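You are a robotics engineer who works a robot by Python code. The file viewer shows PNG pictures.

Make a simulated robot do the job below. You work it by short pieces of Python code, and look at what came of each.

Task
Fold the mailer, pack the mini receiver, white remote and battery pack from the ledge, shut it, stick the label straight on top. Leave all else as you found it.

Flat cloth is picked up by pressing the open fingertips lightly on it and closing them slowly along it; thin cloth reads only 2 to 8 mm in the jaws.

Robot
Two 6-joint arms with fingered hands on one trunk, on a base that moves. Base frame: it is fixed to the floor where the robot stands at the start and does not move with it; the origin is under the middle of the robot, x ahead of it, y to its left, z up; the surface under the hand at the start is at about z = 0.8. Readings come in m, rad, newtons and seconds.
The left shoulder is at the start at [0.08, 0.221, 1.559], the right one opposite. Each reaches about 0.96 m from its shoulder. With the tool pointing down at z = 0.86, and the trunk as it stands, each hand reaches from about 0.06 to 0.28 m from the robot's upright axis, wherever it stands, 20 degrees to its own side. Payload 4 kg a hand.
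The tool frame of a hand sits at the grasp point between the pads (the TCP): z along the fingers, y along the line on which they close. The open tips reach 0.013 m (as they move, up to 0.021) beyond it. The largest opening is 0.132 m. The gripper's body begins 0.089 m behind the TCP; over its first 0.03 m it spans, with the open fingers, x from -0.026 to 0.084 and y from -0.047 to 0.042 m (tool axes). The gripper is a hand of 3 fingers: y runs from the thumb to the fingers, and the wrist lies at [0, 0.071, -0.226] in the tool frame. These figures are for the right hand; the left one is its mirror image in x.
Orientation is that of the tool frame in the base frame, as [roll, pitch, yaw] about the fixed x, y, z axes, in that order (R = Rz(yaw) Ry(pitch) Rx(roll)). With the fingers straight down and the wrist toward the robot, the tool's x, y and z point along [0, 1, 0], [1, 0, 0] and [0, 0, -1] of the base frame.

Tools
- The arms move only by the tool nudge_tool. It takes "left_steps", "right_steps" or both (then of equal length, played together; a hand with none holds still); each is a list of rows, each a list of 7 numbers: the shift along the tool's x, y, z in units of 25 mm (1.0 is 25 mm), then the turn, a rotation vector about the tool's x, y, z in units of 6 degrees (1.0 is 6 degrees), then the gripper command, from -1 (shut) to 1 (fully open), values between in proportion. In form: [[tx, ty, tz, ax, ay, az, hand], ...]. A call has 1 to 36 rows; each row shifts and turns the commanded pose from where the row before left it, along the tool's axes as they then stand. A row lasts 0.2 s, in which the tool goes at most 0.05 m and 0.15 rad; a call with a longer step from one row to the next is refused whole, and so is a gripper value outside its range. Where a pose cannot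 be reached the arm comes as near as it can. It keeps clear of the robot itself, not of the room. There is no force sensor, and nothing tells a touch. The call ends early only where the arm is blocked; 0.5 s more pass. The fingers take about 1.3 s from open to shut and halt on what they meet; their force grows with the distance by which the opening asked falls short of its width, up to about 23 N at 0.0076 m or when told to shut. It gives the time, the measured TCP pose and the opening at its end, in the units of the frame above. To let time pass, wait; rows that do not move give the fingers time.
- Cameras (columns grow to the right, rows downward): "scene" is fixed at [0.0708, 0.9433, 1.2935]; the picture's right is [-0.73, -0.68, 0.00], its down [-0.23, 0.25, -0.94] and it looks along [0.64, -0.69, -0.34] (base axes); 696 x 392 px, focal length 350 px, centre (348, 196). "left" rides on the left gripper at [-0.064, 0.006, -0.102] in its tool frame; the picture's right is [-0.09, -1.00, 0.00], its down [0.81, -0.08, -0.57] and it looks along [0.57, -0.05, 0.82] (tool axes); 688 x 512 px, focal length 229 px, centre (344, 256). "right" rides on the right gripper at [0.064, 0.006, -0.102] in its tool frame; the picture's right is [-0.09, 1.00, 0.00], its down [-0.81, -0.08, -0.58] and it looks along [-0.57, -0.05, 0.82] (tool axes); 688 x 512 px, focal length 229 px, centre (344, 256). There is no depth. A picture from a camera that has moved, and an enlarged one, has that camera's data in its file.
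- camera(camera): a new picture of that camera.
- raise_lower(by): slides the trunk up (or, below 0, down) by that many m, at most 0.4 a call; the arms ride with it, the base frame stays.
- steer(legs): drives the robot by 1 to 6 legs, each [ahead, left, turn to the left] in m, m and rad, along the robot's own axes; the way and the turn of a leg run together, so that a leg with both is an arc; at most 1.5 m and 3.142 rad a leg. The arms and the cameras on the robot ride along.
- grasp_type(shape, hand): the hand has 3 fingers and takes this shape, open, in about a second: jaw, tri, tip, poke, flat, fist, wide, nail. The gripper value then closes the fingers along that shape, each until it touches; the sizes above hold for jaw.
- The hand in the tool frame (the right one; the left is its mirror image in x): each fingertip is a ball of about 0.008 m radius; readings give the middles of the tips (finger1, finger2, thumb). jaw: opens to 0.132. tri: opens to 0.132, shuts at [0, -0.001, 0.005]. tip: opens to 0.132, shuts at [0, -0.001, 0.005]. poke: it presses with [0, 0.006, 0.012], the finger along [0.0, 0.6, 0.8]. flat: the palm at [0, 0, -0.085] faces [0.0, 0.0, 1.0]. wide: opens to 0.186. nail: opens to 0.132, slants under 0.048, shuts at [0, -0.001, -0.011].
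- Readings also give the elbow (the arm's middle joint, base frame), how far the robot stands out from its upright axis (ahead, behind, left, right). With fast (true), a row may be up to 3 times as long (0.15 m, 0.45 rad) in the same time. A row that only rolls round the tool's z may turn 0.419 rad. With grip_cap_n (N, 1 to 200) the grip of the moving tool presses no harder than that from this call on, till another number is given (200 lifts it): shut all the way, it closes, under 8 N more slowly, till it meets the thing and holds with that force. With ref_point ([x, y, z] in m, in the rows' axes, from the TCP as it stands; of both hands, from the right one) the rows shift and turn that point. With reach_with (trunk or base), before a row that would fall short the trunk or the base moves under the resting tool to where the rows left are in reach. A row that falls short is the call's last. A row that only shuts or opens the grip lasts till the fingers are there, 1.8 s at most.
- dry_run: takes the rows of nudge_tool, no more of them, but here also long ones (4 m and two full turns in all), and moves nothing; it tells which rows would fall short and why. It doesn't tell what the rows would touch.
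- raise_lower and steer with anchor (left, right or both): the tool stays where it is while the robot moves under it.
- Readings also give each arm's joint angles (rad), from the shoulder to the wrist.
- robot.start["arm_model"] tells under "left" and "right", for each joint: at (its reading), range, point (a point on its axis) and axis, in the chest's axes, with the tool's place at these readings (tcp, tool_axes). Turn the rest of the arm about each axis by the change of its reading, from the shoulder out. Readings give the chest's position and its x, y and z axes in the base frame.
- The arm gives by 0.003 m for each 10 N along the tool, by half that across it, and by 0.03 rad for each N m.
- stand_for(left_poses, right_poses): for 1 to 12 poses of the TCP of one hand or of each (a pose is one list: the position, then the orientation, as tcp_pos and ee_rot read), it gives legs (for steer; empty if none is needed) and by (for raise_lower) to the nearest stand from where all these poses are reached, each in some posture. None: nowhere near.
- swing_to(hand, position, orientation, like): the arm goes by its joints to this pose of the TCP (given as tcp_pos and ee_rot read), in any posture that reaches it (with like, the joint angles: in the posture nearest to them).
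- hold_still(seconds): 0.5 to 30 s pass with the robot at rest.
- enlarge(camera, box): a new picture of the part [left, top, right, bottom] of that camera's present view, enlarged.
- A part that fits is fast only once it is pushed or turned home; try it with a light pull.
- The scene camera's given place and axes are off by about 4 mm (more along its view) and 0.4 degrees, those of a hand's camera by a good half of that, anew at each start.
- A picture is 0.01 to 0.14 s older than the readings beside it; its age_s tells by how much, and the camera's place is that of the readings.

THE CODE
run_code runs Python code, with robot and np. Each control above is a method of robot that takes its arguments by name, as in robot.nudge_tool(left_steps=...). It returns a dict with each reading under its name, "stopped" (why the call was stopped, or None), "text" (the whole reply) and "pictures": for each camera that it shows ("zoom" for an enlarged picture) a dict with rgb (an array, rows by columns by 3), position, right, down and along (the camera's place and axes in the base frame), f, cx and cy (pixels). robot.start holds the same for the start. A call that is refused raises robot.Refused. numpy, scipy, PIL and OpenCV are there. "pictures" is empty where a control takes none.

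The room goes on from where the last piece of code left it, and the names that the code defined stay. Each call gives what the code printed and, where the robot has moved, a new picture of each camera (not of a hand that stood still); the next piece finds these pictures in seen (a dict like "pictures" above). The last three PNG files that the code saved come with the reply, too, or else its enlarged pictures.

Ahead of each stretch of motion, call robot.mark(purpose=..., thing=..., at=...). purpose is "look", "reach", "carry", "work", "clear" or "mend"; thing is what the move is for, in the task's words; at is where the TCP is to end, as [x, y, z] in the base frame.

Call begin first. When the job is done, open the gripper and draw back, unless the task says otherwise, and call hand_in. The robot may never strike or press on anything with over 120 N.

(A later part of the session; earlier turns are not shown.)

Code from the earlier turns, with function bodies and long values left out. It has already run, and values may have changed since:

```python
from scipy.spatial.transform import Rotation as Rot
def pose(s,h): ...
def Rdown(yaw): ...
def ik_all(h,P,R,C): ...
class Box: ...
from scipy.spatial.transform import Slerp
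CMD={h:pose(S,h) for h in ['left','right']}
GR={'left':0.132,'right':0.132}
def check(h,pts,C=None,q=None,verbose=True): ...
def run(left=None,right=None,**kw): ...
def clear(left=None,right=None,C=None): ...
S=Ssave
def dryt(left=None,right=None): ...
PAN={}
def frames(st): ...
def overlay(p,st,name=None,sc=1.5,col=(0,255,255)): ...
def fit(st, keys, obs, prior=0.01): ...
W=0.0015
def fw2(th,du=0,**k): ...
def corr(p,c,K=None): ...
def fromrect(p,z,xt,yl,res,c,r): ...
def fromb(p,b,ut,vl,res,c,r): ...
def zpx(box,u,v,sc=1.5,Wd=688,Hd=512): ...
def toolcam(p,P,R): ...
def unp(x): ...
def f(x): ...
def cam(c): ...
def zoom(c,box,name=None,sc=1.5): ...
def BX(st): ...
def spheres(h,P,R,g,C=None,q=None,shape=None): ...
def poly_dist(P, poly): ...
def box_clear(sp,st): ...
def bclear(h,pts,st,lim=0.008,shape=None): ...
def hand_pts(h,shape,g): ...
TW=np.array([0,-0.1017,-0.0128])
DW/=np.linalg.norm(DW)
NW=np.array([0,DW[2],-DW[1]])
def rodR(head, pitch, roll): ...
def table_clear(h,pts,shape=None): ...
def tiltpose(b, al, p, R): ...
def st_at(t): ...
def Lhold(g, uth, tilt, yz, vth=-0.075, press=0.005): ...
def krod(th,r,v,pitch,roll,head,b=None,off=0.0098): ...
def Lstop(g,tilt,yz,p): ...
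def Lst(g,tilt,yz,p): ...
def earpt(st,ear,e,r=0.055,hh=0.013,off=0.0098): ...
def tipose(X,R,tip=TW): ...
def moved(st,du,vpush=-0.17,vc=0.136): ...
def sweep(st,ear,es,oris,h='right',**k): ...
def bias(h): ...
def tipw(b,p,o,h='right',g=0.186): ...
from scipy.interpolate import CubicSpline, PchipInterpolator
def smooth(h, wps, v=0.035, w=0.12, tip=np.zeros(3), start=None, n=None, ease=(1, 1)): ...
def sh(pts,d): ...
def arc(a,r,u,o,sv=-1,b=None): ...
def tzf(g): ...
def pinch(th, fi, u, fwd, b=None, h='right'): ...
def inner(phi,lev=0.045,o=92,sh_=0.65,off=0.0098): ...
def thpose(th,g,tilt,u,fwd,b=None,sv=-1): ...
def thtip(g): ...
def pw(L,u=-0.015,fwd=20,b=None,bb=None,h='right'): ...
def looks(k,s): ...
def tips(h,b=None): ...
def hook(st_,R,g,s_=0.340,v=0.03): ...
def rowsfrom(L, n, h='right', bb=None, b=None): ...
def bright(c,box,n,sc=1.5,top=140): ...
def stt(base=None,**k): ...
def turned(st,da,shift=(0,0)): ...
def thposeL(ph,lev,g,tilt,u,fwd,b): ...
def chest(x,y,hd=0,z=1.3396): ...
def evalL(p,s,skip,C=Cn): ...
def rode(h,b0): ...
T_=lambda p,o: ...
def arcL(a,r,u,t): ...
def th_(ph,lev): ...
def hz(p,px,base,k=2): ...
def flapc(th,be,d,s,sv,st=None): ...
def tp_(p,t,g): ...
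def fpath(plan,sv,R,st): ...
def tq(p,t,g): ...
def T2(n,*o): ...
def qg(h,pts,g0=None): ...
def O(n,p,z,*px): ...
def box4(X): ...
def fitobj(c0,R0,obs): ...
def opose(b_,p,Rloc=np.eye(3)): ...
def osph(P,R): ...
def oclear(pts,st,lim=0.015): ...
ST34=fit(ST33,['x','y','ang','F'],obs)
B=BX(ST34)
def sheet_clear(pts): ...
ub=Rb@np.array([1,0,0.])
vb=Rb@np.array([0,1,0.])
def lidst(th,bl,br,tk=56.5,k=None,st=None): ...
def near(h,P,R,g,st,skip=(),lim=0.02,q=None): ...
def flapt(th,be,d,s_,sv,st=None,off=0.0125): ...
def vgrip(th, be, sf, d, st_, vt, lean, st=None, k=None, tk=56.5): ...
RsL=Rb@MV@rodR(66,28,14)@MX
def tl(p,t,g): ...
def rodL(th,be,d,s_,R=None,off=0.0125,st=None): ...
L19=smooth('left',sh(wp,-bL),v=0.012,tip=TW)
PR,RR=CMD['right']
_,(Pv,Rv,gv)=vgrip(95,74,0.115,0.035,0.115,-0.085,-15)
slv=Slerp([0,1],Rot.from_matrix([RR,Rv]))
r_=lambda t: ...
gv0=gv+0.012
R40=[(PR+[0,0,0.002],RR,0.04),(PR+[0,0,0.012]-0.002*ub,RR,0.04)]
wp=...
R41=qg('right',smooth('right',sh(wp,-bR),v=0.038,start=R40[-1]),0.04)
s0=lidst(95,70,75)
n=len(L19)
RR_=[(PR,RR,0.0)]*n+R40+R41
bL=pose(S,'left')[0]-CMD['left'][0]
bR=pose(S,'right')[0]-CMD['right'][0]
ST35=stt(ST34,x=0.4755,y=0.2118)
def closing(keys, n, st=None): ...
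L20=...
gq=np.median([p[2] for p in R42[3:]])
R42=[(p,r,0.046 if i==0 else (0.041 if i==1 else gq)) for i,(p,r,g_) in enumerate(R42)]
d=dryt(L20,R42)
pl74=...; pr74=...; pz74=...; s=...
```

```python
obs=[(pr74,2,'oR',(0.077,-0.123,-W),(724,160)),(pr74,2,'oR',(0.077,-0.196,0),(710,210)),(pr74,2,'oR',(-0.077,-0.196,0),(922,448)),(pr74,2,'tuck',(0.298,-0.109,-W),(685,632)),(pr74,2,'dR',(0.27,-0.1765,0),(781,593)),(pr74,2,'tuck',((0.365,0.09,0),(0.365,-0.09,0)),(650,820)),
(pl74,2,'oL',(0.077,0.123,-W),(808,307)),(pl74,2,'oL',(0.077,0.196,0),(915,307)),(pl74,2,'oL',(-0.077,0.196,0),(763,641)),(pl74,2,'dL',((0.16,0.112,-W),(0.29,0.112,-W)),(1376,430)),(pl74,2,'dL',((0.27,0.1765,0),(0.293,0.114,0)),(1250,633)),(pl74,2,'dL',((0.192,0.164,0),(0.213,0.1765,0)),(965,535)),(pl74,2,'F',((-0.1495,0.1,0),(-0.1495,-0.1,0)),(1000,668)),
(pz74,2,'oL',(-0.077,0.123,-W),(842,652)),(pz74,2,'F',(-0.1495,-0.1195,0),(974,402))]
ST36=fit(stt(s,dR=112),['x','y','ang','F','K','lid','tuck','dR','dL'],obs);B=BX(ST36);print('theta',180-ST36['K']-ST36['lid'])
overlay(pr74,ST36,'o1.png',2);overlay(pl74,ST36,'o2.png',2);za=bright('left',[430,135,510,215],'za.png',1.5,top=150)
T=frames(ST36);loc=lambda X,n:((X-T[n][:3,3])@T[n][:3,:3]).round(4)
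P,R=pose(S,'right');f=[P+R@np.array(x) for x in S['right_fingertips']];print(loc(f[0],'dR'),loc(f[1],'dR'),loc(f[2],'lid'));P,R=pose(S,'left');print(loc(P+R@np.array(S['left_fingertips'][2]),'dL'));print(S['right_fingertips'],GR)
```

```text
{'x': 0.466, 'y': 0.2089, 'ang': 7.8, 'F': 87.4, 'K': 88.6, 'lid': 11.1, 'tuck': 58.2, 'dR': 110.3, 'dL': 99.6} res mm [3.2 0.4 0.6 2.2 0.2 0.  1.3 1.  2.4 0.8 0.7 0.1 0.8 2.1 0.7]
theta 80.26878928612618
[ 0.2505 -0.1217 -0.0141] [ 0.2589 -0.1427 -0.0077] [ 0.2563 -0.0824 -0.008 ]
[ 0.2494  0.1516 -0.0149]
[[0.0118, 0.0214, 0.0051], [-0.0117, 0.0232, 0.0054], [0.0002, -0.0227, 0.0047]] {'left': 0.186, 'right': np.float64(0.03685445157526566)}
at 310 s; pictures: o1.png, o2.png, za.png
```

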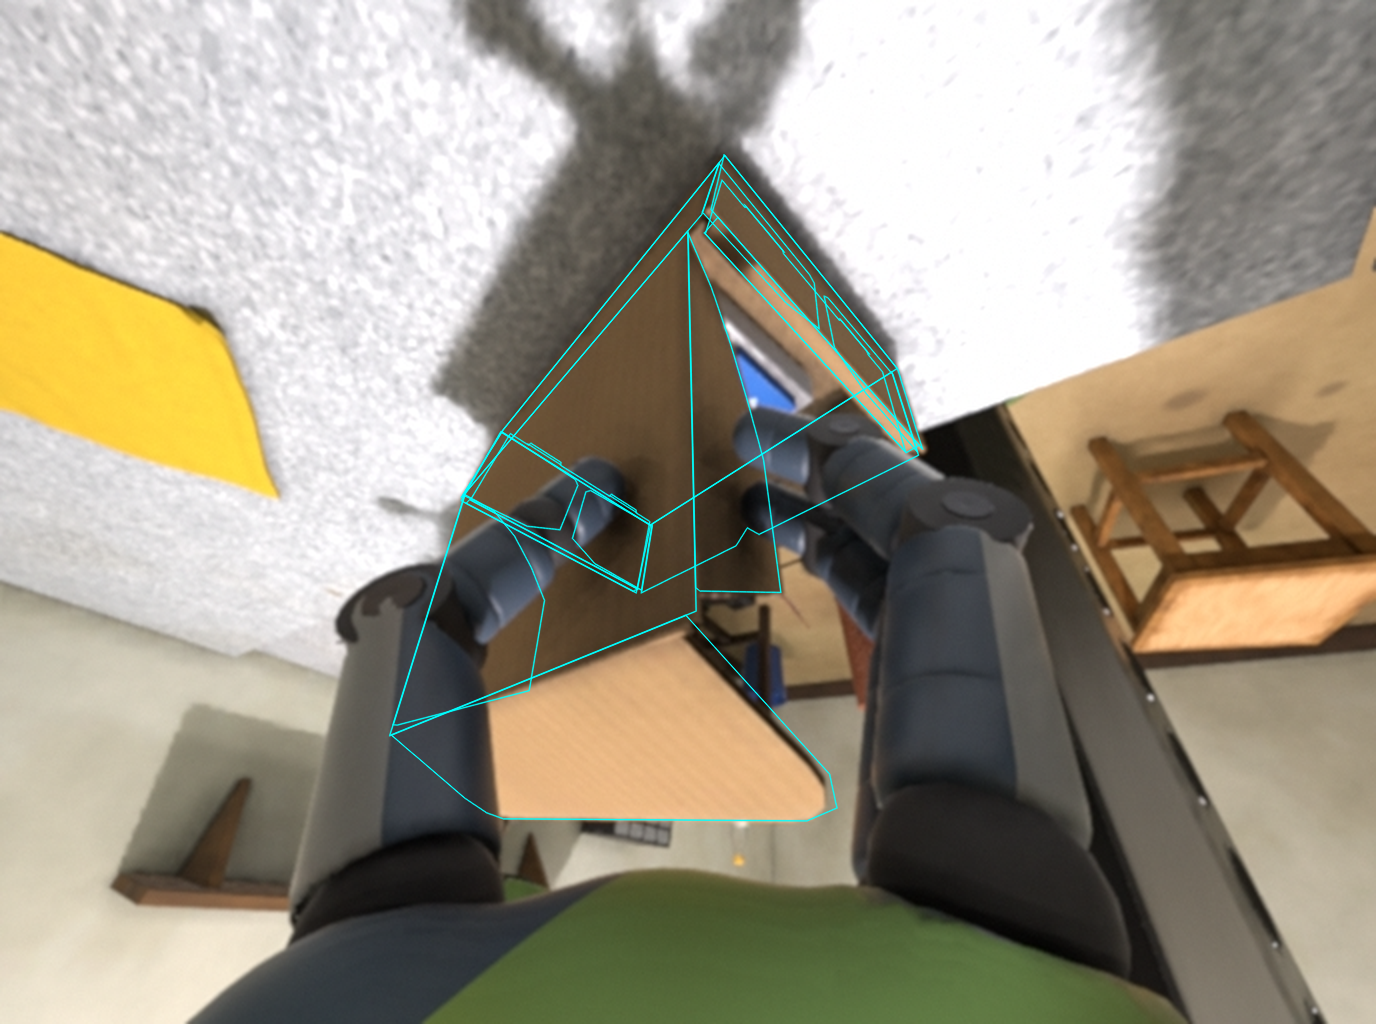

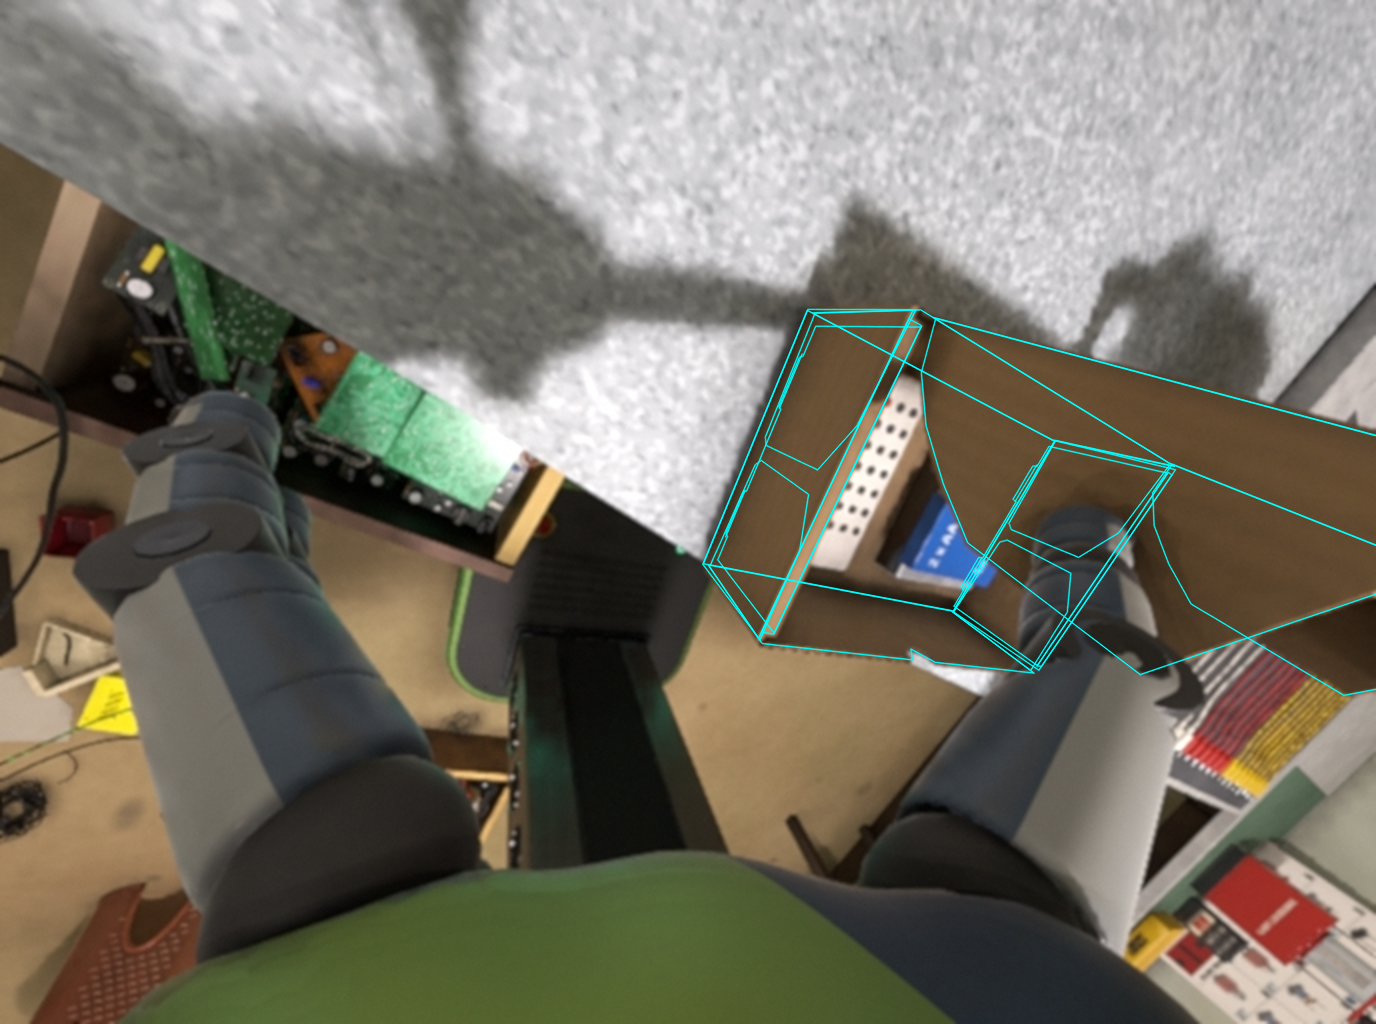

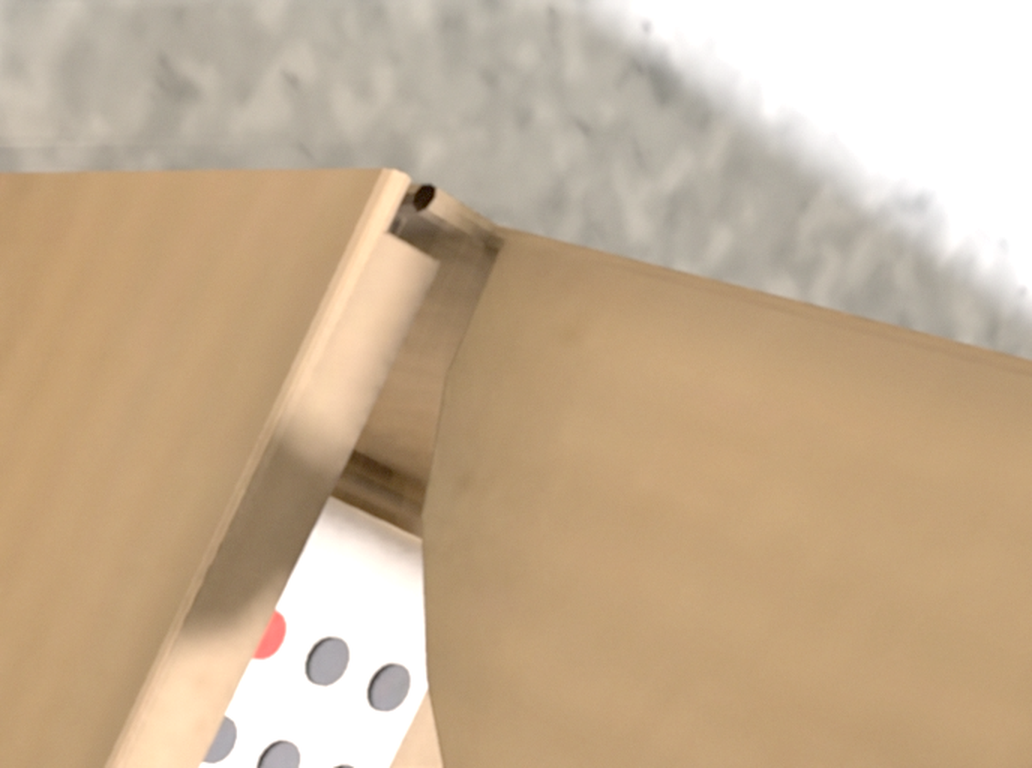

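```python
def lidmove(st0,th1,k1,n,slipR,slipL,corot=1.0):
    th0=180-st0['K']-st0['lid'];T0=frames(st0)['lid'];Ls=[];Rs_=[];PL,RL=CMD['left'];PR,RR=CMD['right'];sp=np.r_[0.6,np.ones(n-2),0.6]
    for t in np.cumsum(sp)/sp.sum():
        th=th0+(th1-th0)*t;k=st0['K']+(k1-st0['K'])*t;T1=frames(stt(st0,K=k,lid=180-th-k))['lid'];M=T1@np.linalg.inv(T0);sd=T1[:3,0]
        X=PL+bL+RL@TW;X=M[:3,:3]@X+M[:3,3]-sd*slipL*t**0.7;Ls.append((X-RL@TW-bL,RL,GR['left']))
        tp=np.array([0,0,0.0045]);X=PR+bR+RR@tp;X=M[:3,:3]@X+M[:3,3]-sd*slipR*t**0.7;R=Rot.from_rotvec(Rot.from_matrix(M[:3,:3]).as_rotvec()*corot).as_matrix()@RR;Rs_.append((X-R@tp-bR,R,GR['right']))
    return Ls,Rs_
bL=pose(S,'left')[0]-CMD['left'][0];bR=pose(S,'right')[0]-CMD['right'][0]
L21,R43=lidmove(ST36,54,89.5,8,0.012,0.006,0.6)
check('left',L21);check('right',R43);clear(L21,R43);s=stt(ST36,K=89.5,lid=180-54-89.5);print(near('right',R43[-1][0]+bR,R43[-1][1],0.029,s,lim=0.012));table_clear('left',L21);d=dryt(L21,R43);print(d)
if 'short' not in d:
    robot.mark(purpose='work',thing='mailer: lower the lid, dust flaps inside',at=R43[-1][0].tolist())
    run(L21,R43);pz75,pr75,pl75=looks(75,s);tips('left');tips('right')
```

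```text
left rows 8 min margin 0.61 at 0 max dq 0.03 q end [ 0.36 -0.24  0.    1.56  1.06 -1.37  1.14]
right rows 8 min margin 0.71 at 0 max dq 0.06 q end [ 0.03 -0.24  0.    1.78  0.92 -1.01  1.98]
clear ledgeL,ledgeR,pair,zL,zR [0.285 0.113 0.188 0.825 0.898] at [0 0 4 7 7]
{'lid': (-2, 25), 'dR': (-2, 16)}
left table clear 66mm row5 sph7
every row is in reach
left P [0.4015 0.4117 0.8558] err mm [-1.9 -1.3  0.1] rot deg [-0.1  0.1  0.3] w 0.1849
right P [0.494  0.1118 0.9273] err mm [-1.3  1.5  3.2] rot deg [ 0.3 -0.5  0. ] w 0.0306
left 0.1849 [[-0.0548, 0.3093, 0.0607], [-0.0783, 0.3023, 0.0563], [-0.0134, 0.1181, 0.1255]]
right 0.0306 [[0.0111, -0.1237, 0.1372], [-0.0085, -0.1086, 0.1385], [0.0303, -0.0805, 0.1544]]
at 313 s; pictures: scene, right, left, z75.png, r75.png, l75.png
```

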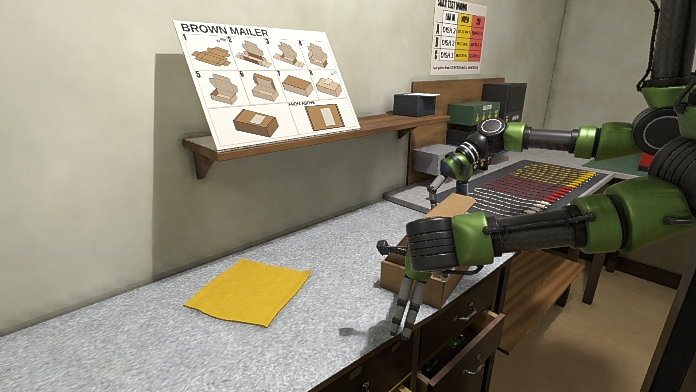

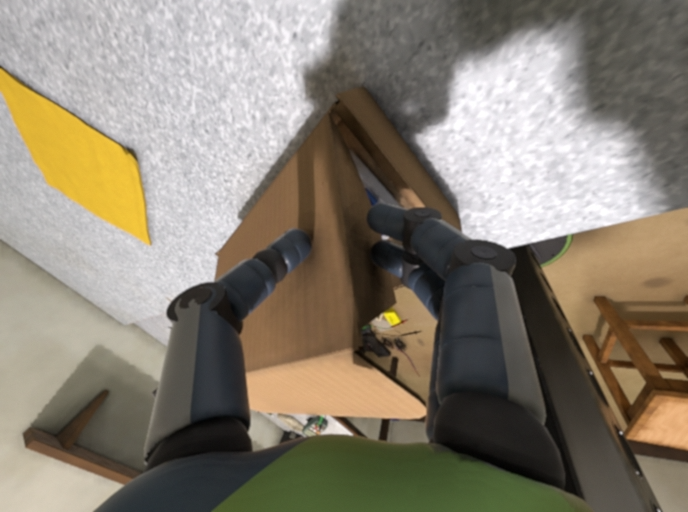

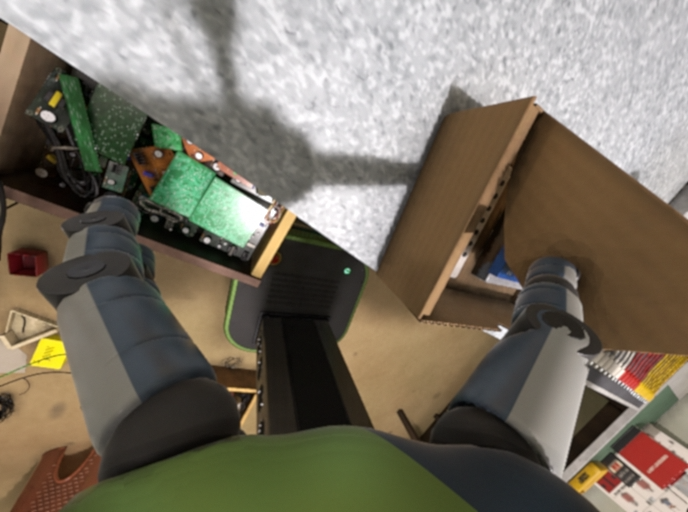

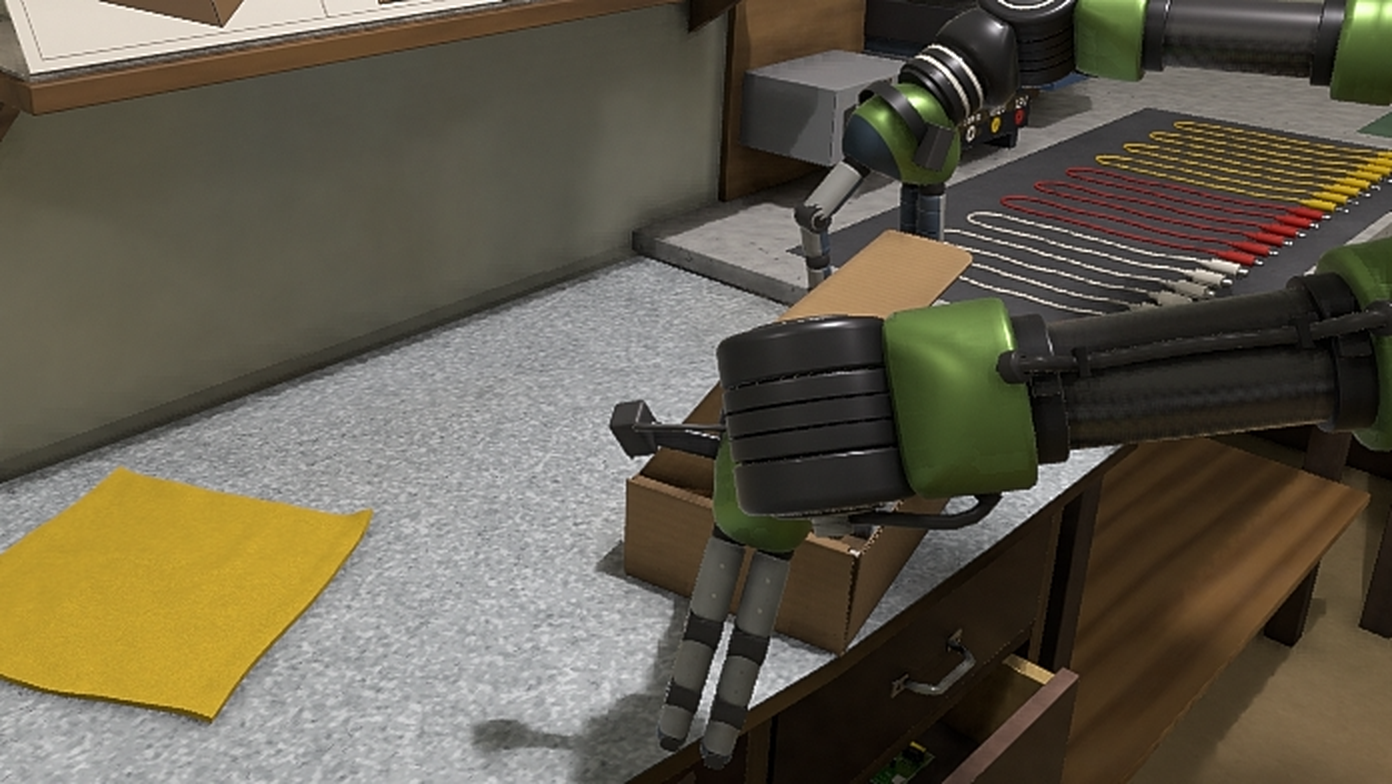

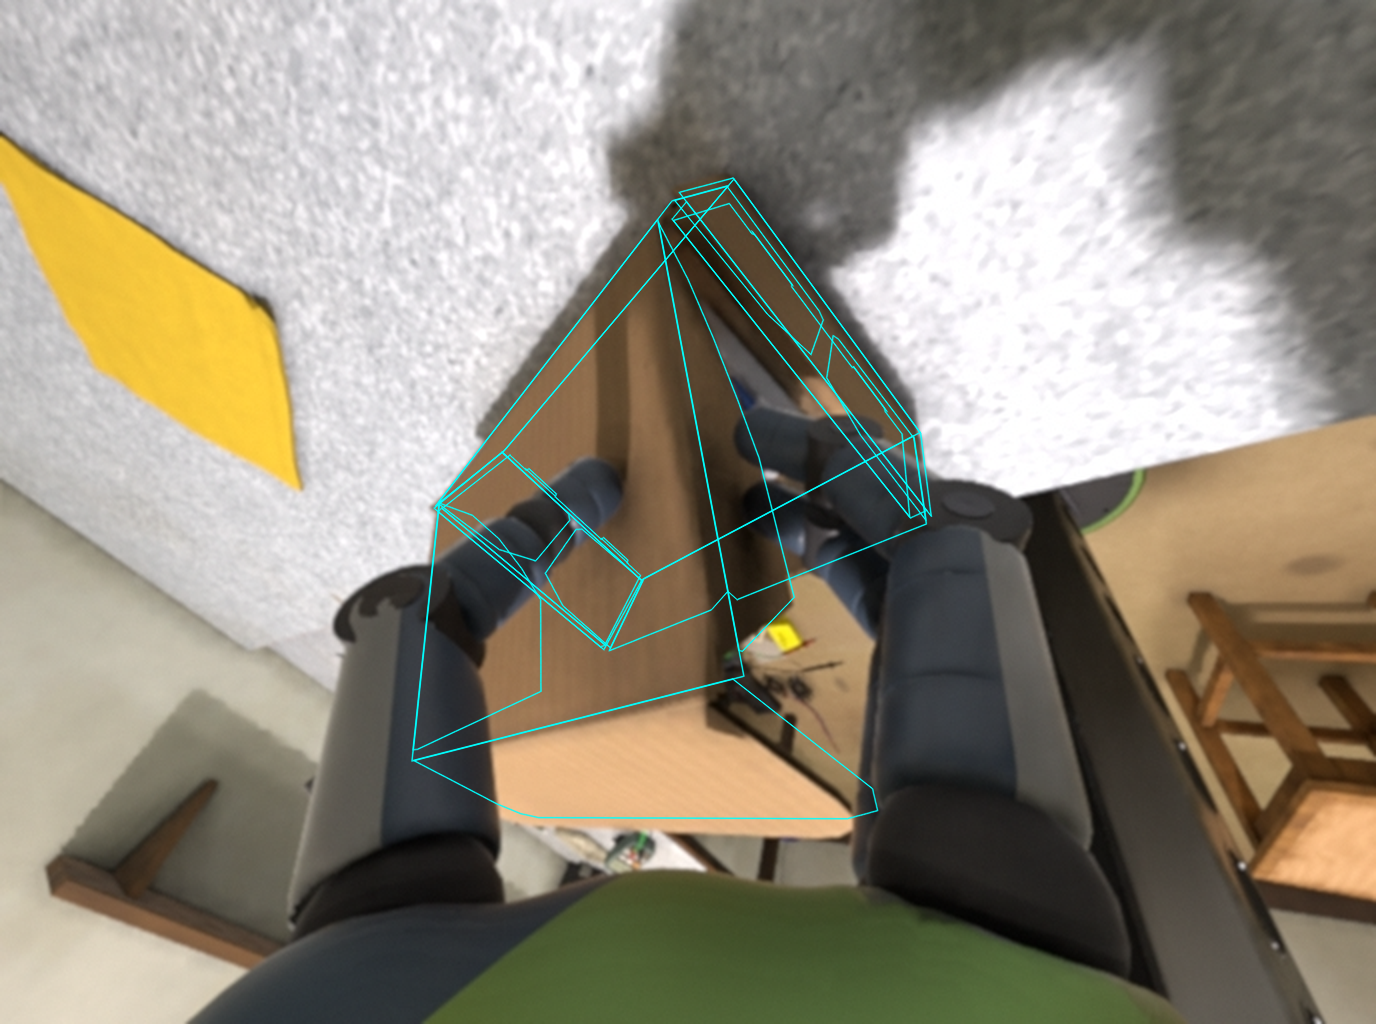

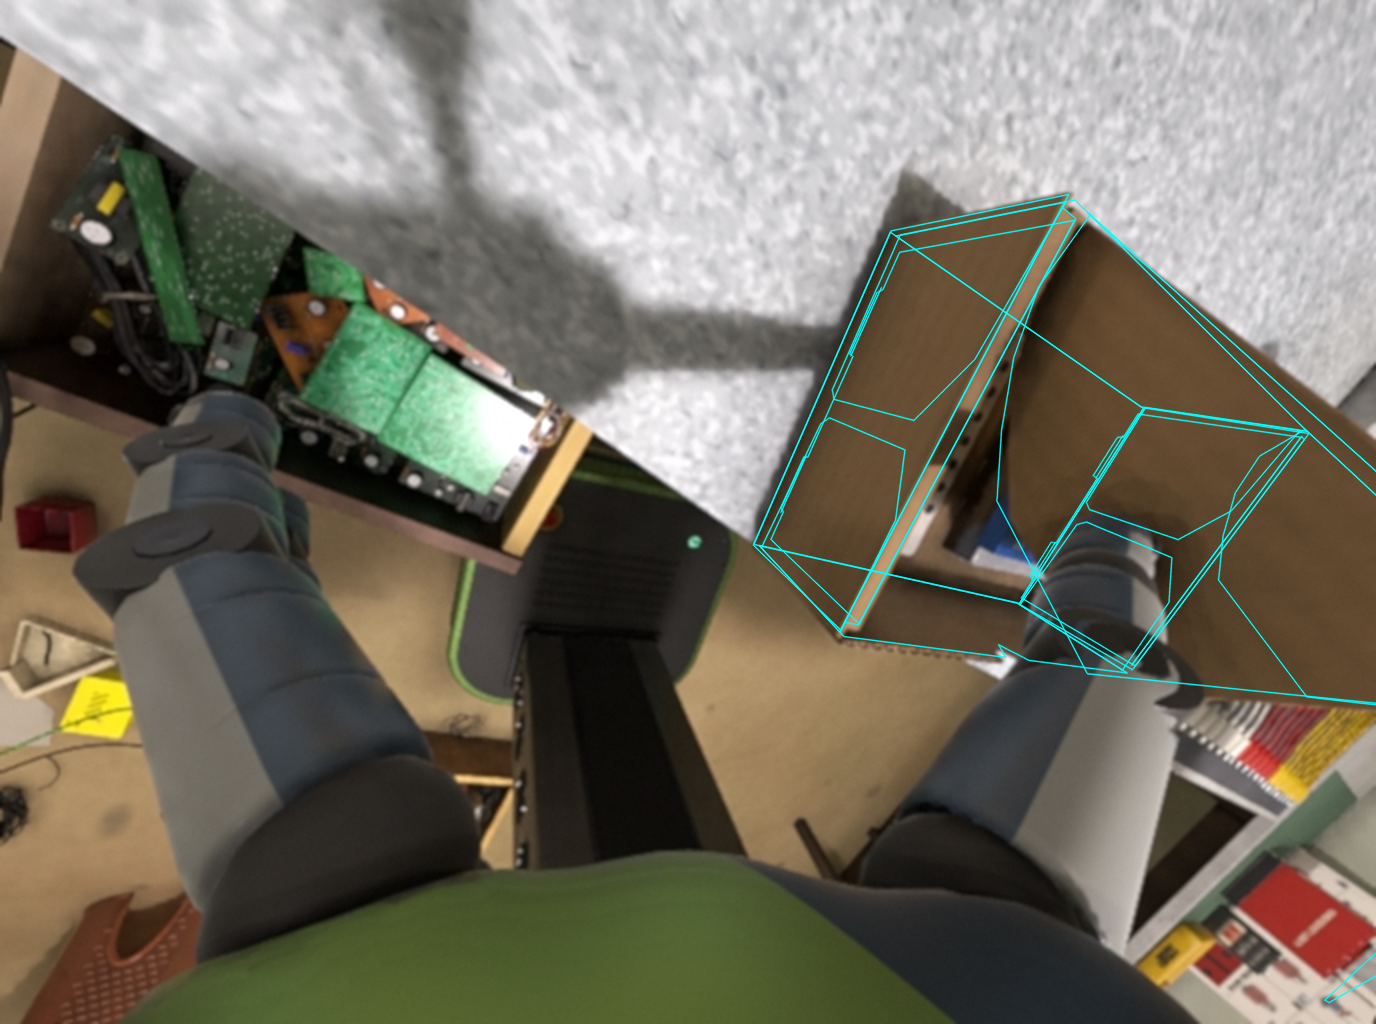

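```python
import inspect
print(PAN)
print(ST36)
print(S['text'] if 'text' in S else S)
print(TW,DW,NW,RsL)
st=lidst(55,100,110,58,89,ST36)
pz,pr,pl=looks(76,st)
```

```text
{'base': {'par': None, 'hp': array([0., 0., 0.]), 'ax': array([1., 0., 0.]), 'poly': array([[-0.0765, -0.123 ],
       [ 0.0765, -0.123 ],
       [ 0.0765,  0.123 ],
       [-0.0765,  0.123 ]])}, 'F': {'par': 'base', 'hp': array([-0.0765,  0.    ,  0.    ]), 'ax': array([0., 1., 0.]), 'poly': array([[-0.0765, -0.1195],
       [-0.0765,  0.1195],
       [-0.1495,  0.1195],
       [-0.1495,  0.0105],
       [-0.139 ,  0.    ],
       [-0.1495, -0.0105],
       [-0.1495, -0.1195]])}, 'K': {'par': 'base', 'hp': array([0.0765, 0.    , 0.    ]), 'ax': array([ 0., -1.,  0.]), 'poly': array([[ 0.0765, -0.1195],
       [ 0.0765,  0.1195],
       [ 0.1495,  0.1195],
       [ 0.1495, -0.1195]])}, 'lid': {'par': 'K', 'hp': array([0.1495, 0.    , 0.    ]), 'ax': array([ 0., -1.,  0.]), 'poly': array([[ 0.1495, -0.112 ],
       [ 0.1495,  0.112 ],
       [ 0.298 ,  0.112 ],
       [ 0.298 , -0.112 ]])}, 'tuck': {'par': 'lid', 'hp': array([0.298, 0.   , 0.   ]), 'ax': array([ 0., -1.,  0.]), 'poly': array([[ 0.298, -0.109],
       [ 0.298,  0.109],
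       [ 0.348,  0.109],
       [ 0.36 ,  0.103],
       [ 0.365,  0.091],
       [ 0.365, -0.091],
       [ 0.36 , -0.103],
       [ 0.348, -0.109]])}, 'eFL': {'par': 'F', 'hp': array([0.    , 0.1195, 0.    ]), 'ax': array([1., 0., 0.]), 'poly': array([[-0.079 ,  0.1195],
       [-0.079 ,  0.188 ],
       [-0.083 ,  0.192 ],
       [-0.1315,  0.192 ],
       [-0.1435,  0.168 ],
       [-0.147 ,  0.1195]])}, 'eKL': {'par': 'K', 'hp': array([0.    , 0.1195, 0.    ]), 'ax': array([1., 0., 0.]), 'poly': array([[0.079 , 0.1195],
       [0.079 , 0.188 ],
       [0.083 , 0.192 ],
       [0.1315, 0.192 ],
       [0.1435, 0.168 ],
       [0.147 , 0.1195]])}, 'dL': {'par': 'lid', 'hp': array([0.   , 0.112, 0.   ]), 'ax': array([1., 0., 0.]), 'poly': array([[0.151 , 0.112 ],
       [0.157 , 0.132 ],
       [0.172 , 0.149 ],
       [0.192 , 0.164 ],
       [0.213 , 0.1765],
       [0.27  , 0.1765],
       [0.293 , 0.114 ],
       [0.293 , 0.112 ]])}, 'oL': {'par': 'base', 'hp': array([0.   , 0.123, 0.   ]), 'ax': array([1., 0., 0.]), 'poly': array([[-0.077,  0.123],
       [-0.077,  0.196],
       [ 0.077,  0.196],
       [ 0.077,  0.123]])}, 'sL': {'par': 'oL', 'hp': array([0.   , 0.196, 0.   ]), 'ax': array([1., 0., 0.]), 'poly': array([[-0.0735,  0.196 ],
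       [-0.0735,  0.203 ],
       [ 0.0735,  0.203 ],
       [ 0.0735,  0.196 ]])}, 'iL': {'par': 'sL', 'hp': array([0.   , 0.203, 0.   ]), 'ax': array([1., 0., 0.]), 'poly': array([[-0.073,  0.203],
       [-0.071,  0.274],
       [-0.055,  0.274],
       [-0.054,  0.277],
       [-0.026,  0.277],
       [-0.025,  0.274],
       [ 0.025,  0.274],
       [ 0.026,  0.277],
       [ 0.054,  0.277],
       [ 0.055,  0.274],
       [ 0.071,  0.274],
       [ 0.073,  0.203]])}, 'eFR': {'par': 'F', 'hp': array([ 0.    , -0.1195,  0.    ]), 'ax': array([-1.,  0.,  0.]), 'poly': array([[-0.079 , -0.1195],
       [-0.079 , -0.188 ],
       [-0.083 , -0.192 ],
       [-0.1315, -0.192 ],
       [-0.1435, -0.168 ],
       [-0.147 , -0.1195]])}, 'eKR': {'par': 'K', 'hp': array([ 0.    , -0.1195,  0.    ]), 'ax': array([-1.,  0.,  0.]), 'poly': array([[ 0.079 , -0.1195],
       [ 0.079 , -0.188 ],
       [ 0.083 , -0.192 ],
       [ 0.1315, -0.192 ],
       [ 0.1435, -0.168 ],
       [ 0.147 , -0.1195]])}, 'dR': {'par': 'lid', 'hp': array([ 0.   , -0.112,  0.   ]), 'ax': array([-1.,  0.,  0.]), 'poly': array([[ 0.151 , -0.112 ],
       [ 0.157 , -0.132 ],
       [ 0.172 , -0.149 ],
       [ 0.192 , -0.164 ],
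       [ 0.213 , -0.1765],
       [ 0.27  , -0.1765],
       [ 0.293 , -0.114 ],
       [ 0.293 , -0.112 ]])}, 'oR': {'par': 'base', 'hp': array([ 0.   , -0.123,  0.   ]), 'ax': array([-1.,  0.,  0.]), 'poly': array([[-0.077, -0.123],
       [-0.077, -0.196],
       [ 0.077, -0.196],
       [ 0.077, -0.123]])}, 'sR': {'par': 'oR', 'hp': array([ 0.   , -0.196,  0.   ]), 'ax': array([-1.,  0.,  0.]), 'poly': array([[-0.0735, -0.196 ],
       [-0.0735, -0.203 ],
       [ 0.0735, -0.203 ],
       [ 0.0735, -0.196 ]])}, 'iR': {'par': 'sR', 'hp': array([ 0.   , -0.203,  0.   ]), 'ax': array([-1.,  0.,  0.]), 'poly': array([[-0.073, -0.203],
       [-0.071, -0.274],
       [-0.055, -0.274],
       [-0.054, -0.277],
       [-0.026, -0.277],
       [-0.025, -0.274],
       [ 0.025, -0.274],
       [ 0.026, -0.277],
       [ 0.054, -0.277],
       [ 0.055, -0.274],
       [ 0.071, -0.274],
       [ 0.073, -0.203]])}}
{'x': np.float64(0.46602834463914683), 'y': np.float64(0.20889062641616357), 'ang': np.float64(7.849531410617517), 'F': np.float64(87.43881036753783), 'eFL': 90, 'eFR': 90, 'K': np.float64(88.58638009738516), 'lid': np.float64(11.14483061648866), 'dR': np.float64(110.3351869611828), 'eKR': 90, 'z': 0, 'pitch': 0, 'roll': 0, 'eKL': 90, 'tuck': np.float64(58.16705221578885), 'dL': np.float64(99.58514799935004), 'oR': 90, 'sR': 86, 'iR': 94, 'oL': 90, 'sL': 86, 'iL': 94}
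clock: 312.7
left_tcp_pos: [0.4015, 0.4117, 0.8558]
left_ee_rot: [-2.82, 0.213, -2.653]
left_gripper_width: 0.1849
left_shape: wide
left_fingertips: [[-0.0126, 0.1015, -0.0114], [0.0122, 0.1026, -0.0127], [0.0, -0.1042, -0.0156]]
left_joint angles: [0.36, -0.258, 0.0, 1.578, 1.063, -1.374, 1.147]
left_elbow: [0.0237, 0.3486, 1.1631]
right_tcp_pos: [0.494, 0.1118, 0.9273]
right_ee_rot: [-2.818, 0.042, -0.535]
right_gripper_width: 0.0306
right_shape: wide
right_fingertips: [[0.0127, 0.0236, 0.0054], [-0.0121, 0.0239, 0.005], [0.0001, -0.0252, 0.0041]]
right_joint angles: [0.024, -0.257, 0.0, 1.805, 0.923, -1.005, 1.983]
right_elbow: [0.0932, -0.0632, 1.1638]
left joints allow a turn about the tool's z of: [4.538, -1.222]
right joints allow a turn about the tool's z of: [0.524, -1.571]
trunk travel left (down, up): [-0.79, 0.05]
robot x, y, heading: [0.0313, 0.1507, 0.171]
stands out: [0.495, 0.29, 0.378, 0.294]
chest position: [0.0337, 0.151, 1.5367]
chest axes: [[0.9849, 0.1734, -0.0008], [-0.1734, 0.9849, -0.0001], [0.0008, 0.0002, 1.0]]
[ 0.     -0.1017 -0.0128] [ 0.     -0.6801  0.7331] [0.     0.7331 0.6801] [[-0.8649 -0.3813  0.3264]
 [-0.4542  0.8714 -0.1856]
 [-0.2136 -0.3088 -0.9268]]
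at 313 s; pictures: z76.png, r76.png, l76.png
```

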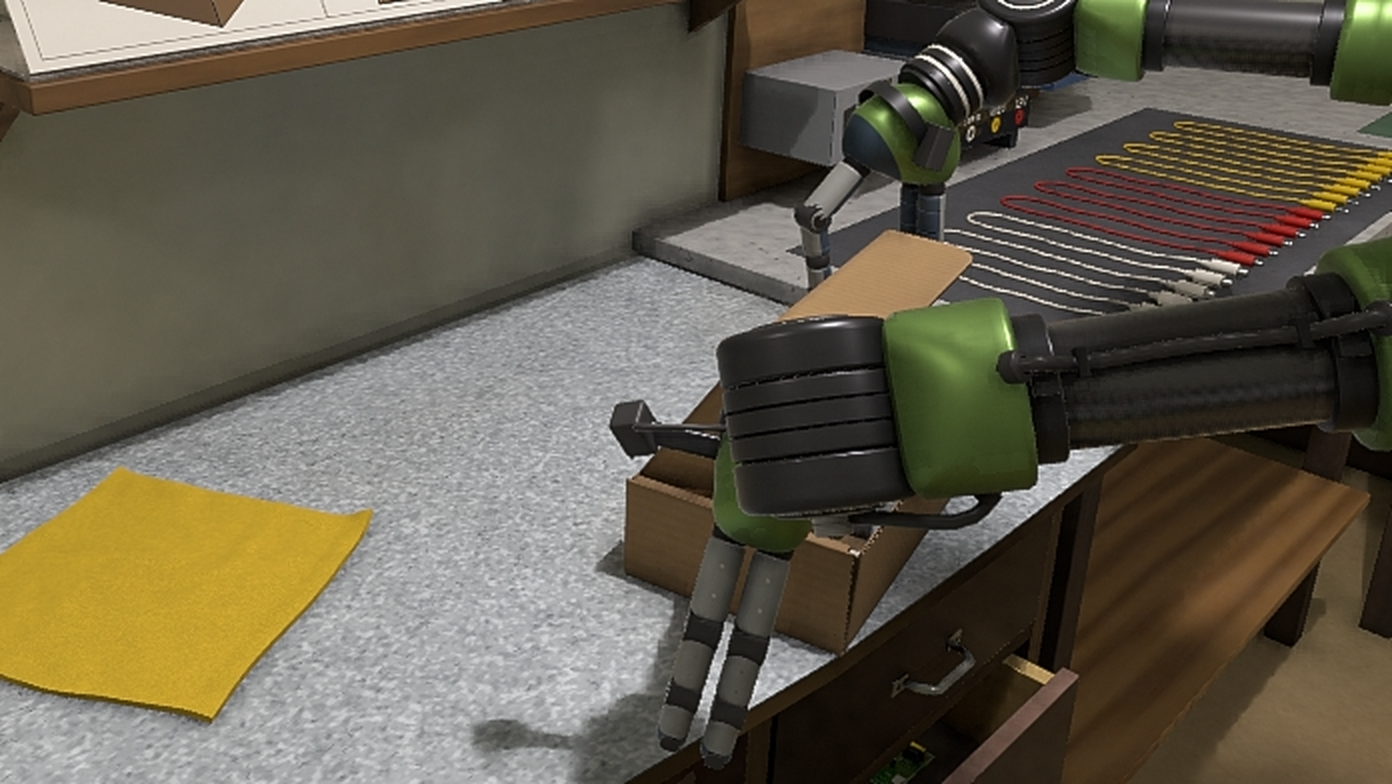

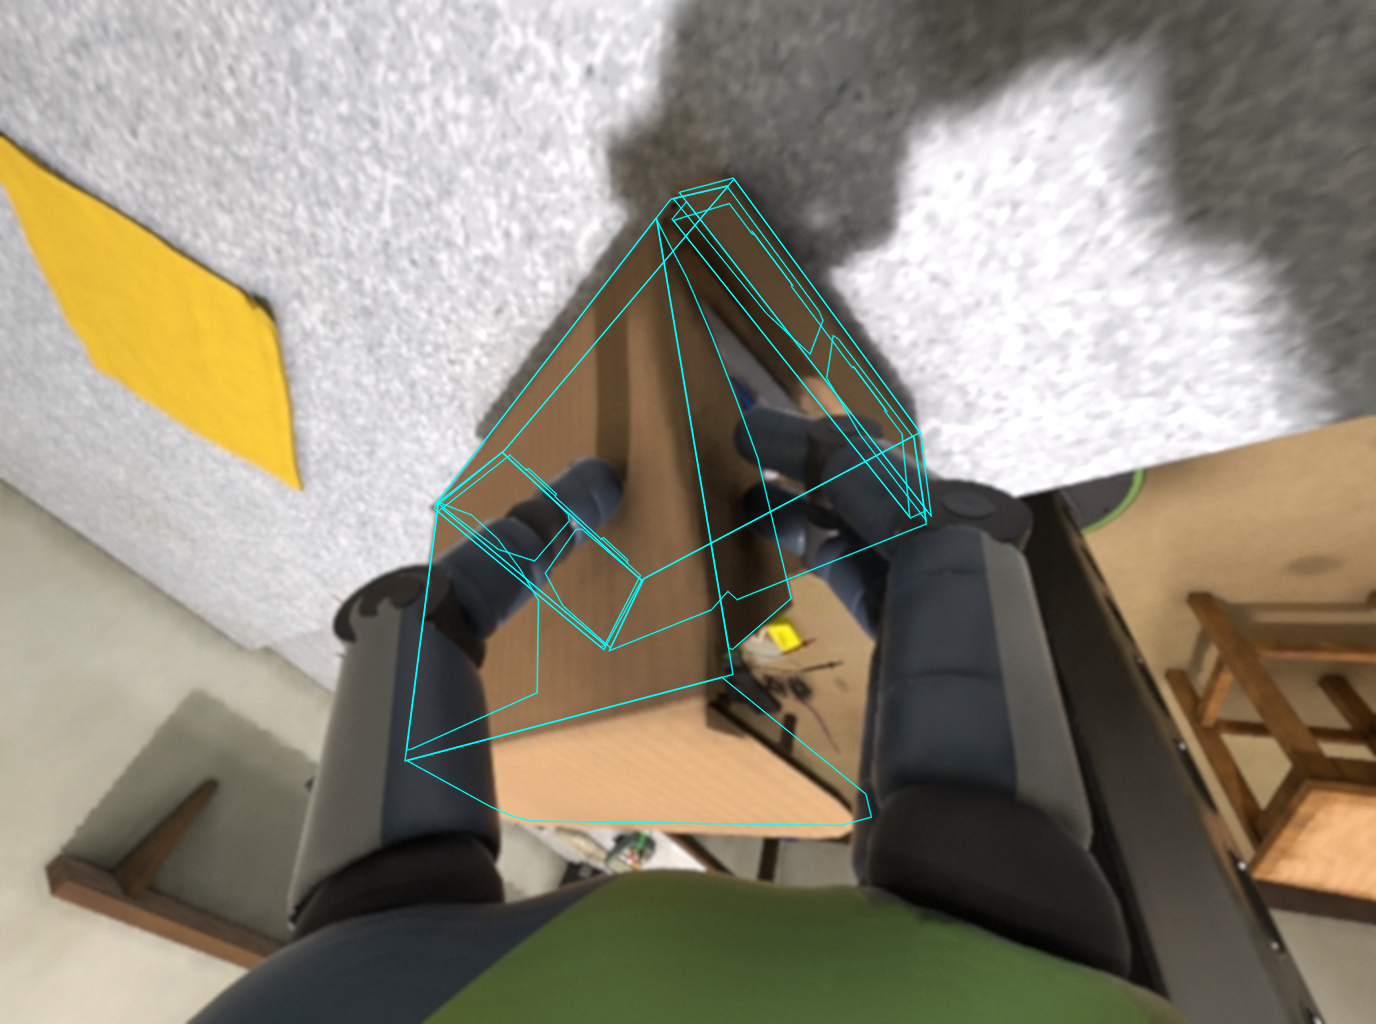

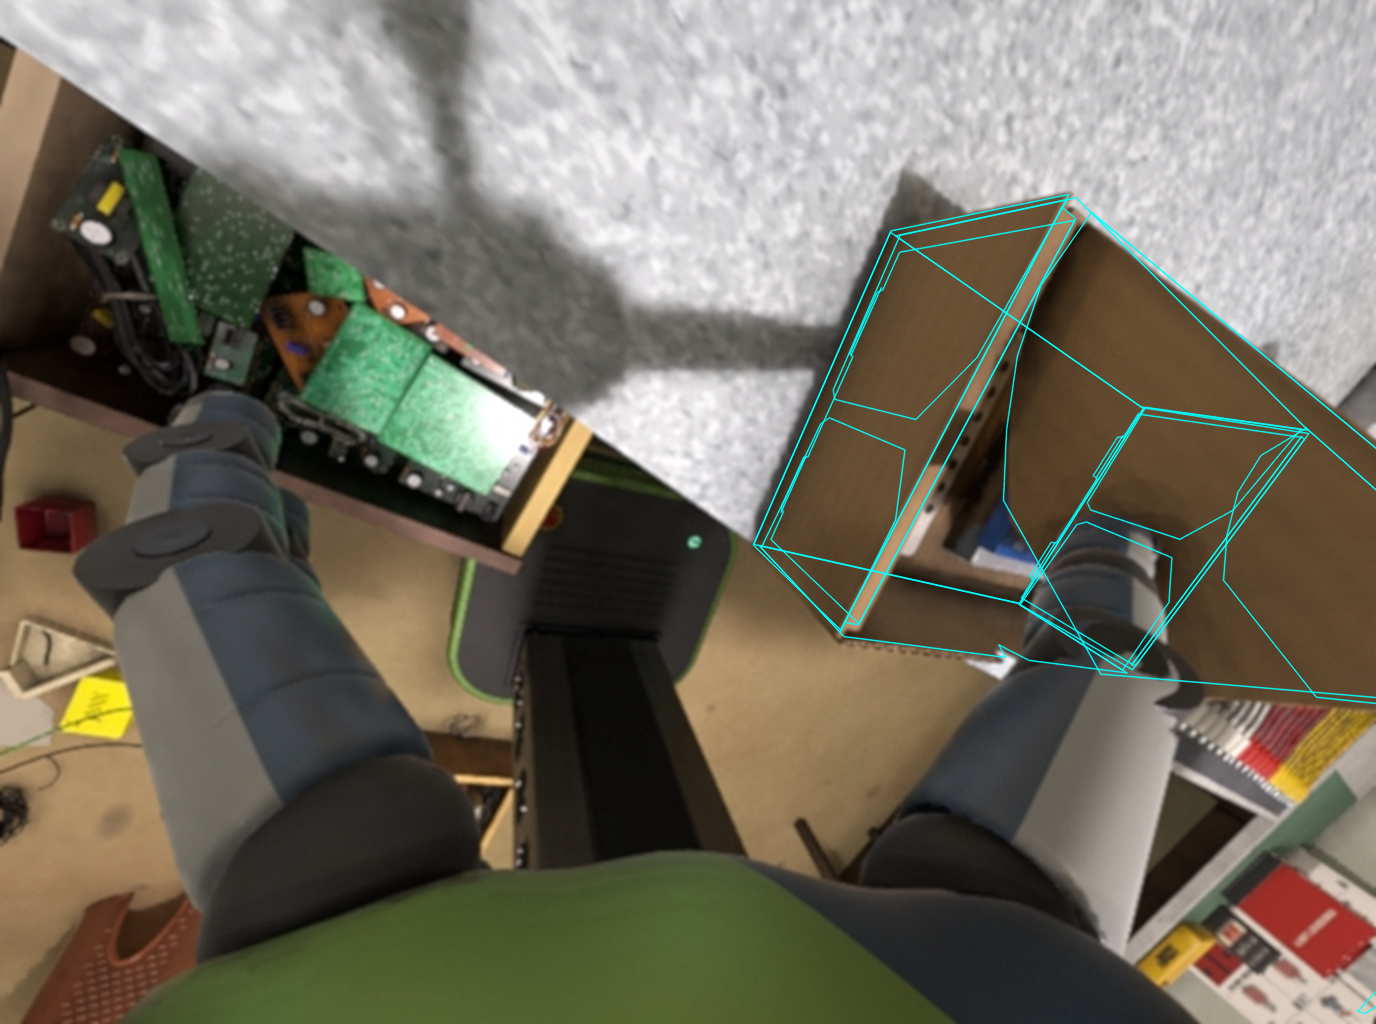

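```python
pz76,pr76,pl76=pz,pr,pl
W=0.0015
a=bright('left',[360,80,640,360],'a.png',1.2,170);b_=bright('right',[200,70,480,430],'b.png',1.2,170)
print(a['rgb'].shape,b_['rgb'].shape)
tips('left',BX(ST36));tips('right',BX(ST36))
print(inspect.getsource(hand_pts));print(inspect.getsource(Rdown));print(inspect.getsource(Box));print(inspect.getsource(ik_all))
print([j['range'] for j in robot.start['arm_model']['right']['joints']] if 'joints' in robot.start['arm_model']['right'] else robot.start['arm_model']['right'])
```

```text
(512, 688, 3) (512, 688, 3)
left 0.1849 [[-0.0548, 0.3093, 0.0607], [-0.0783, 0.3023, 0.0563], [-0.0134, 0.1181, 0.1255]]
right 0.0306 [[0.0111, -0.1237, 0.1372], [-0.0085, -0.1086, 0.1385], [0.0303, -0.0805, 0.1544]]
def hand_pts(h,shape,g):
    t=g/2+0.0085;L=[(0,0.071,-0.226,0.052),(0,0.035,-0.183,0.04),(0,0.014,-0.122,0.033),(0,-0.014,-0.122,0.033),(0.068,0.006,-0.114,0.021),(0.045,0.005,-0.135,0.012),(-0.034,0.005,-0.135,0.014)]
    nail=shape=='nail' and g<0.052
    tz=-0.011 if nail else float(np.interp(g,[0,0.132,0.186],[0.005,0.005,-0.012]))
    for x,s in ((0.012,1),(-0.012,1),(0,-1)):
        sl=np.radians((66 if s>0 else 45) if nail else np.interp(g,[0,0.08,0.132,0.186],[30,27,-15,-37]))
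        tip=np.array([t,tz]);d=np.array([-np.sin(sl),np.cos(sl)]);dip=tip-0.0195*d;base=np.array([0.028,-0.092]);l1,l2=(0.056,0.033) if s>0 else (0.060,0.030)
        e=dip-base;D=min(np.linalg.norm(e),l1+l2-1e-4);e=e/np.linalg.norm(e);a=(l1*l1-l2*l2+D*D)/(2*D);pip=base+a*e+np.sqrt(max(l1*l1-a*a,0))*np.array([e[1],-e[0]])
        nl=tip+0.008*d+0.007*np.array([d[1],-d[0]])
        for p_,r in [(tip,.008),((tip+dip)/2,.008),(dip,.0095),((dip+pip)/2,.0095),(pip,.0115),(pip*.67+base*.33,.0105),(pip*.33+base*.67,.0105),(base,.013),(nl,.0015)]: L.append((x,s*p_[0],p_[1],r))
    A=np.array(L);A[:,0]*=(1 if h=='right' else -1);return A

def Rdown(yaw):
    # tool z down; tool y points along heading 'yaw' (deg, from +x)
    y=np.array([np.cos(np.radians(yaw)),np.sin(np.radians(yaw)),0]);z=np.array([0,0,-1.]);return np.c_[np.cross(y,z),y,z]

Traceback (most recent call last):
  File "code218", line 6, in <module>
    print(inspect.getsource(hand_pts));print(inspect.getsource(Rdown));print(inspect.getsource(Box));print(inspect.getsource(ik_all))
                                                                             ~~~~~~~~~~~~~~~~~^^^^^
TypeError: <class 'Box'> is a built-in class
at 313 s; pictures: a.png, b.png
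```

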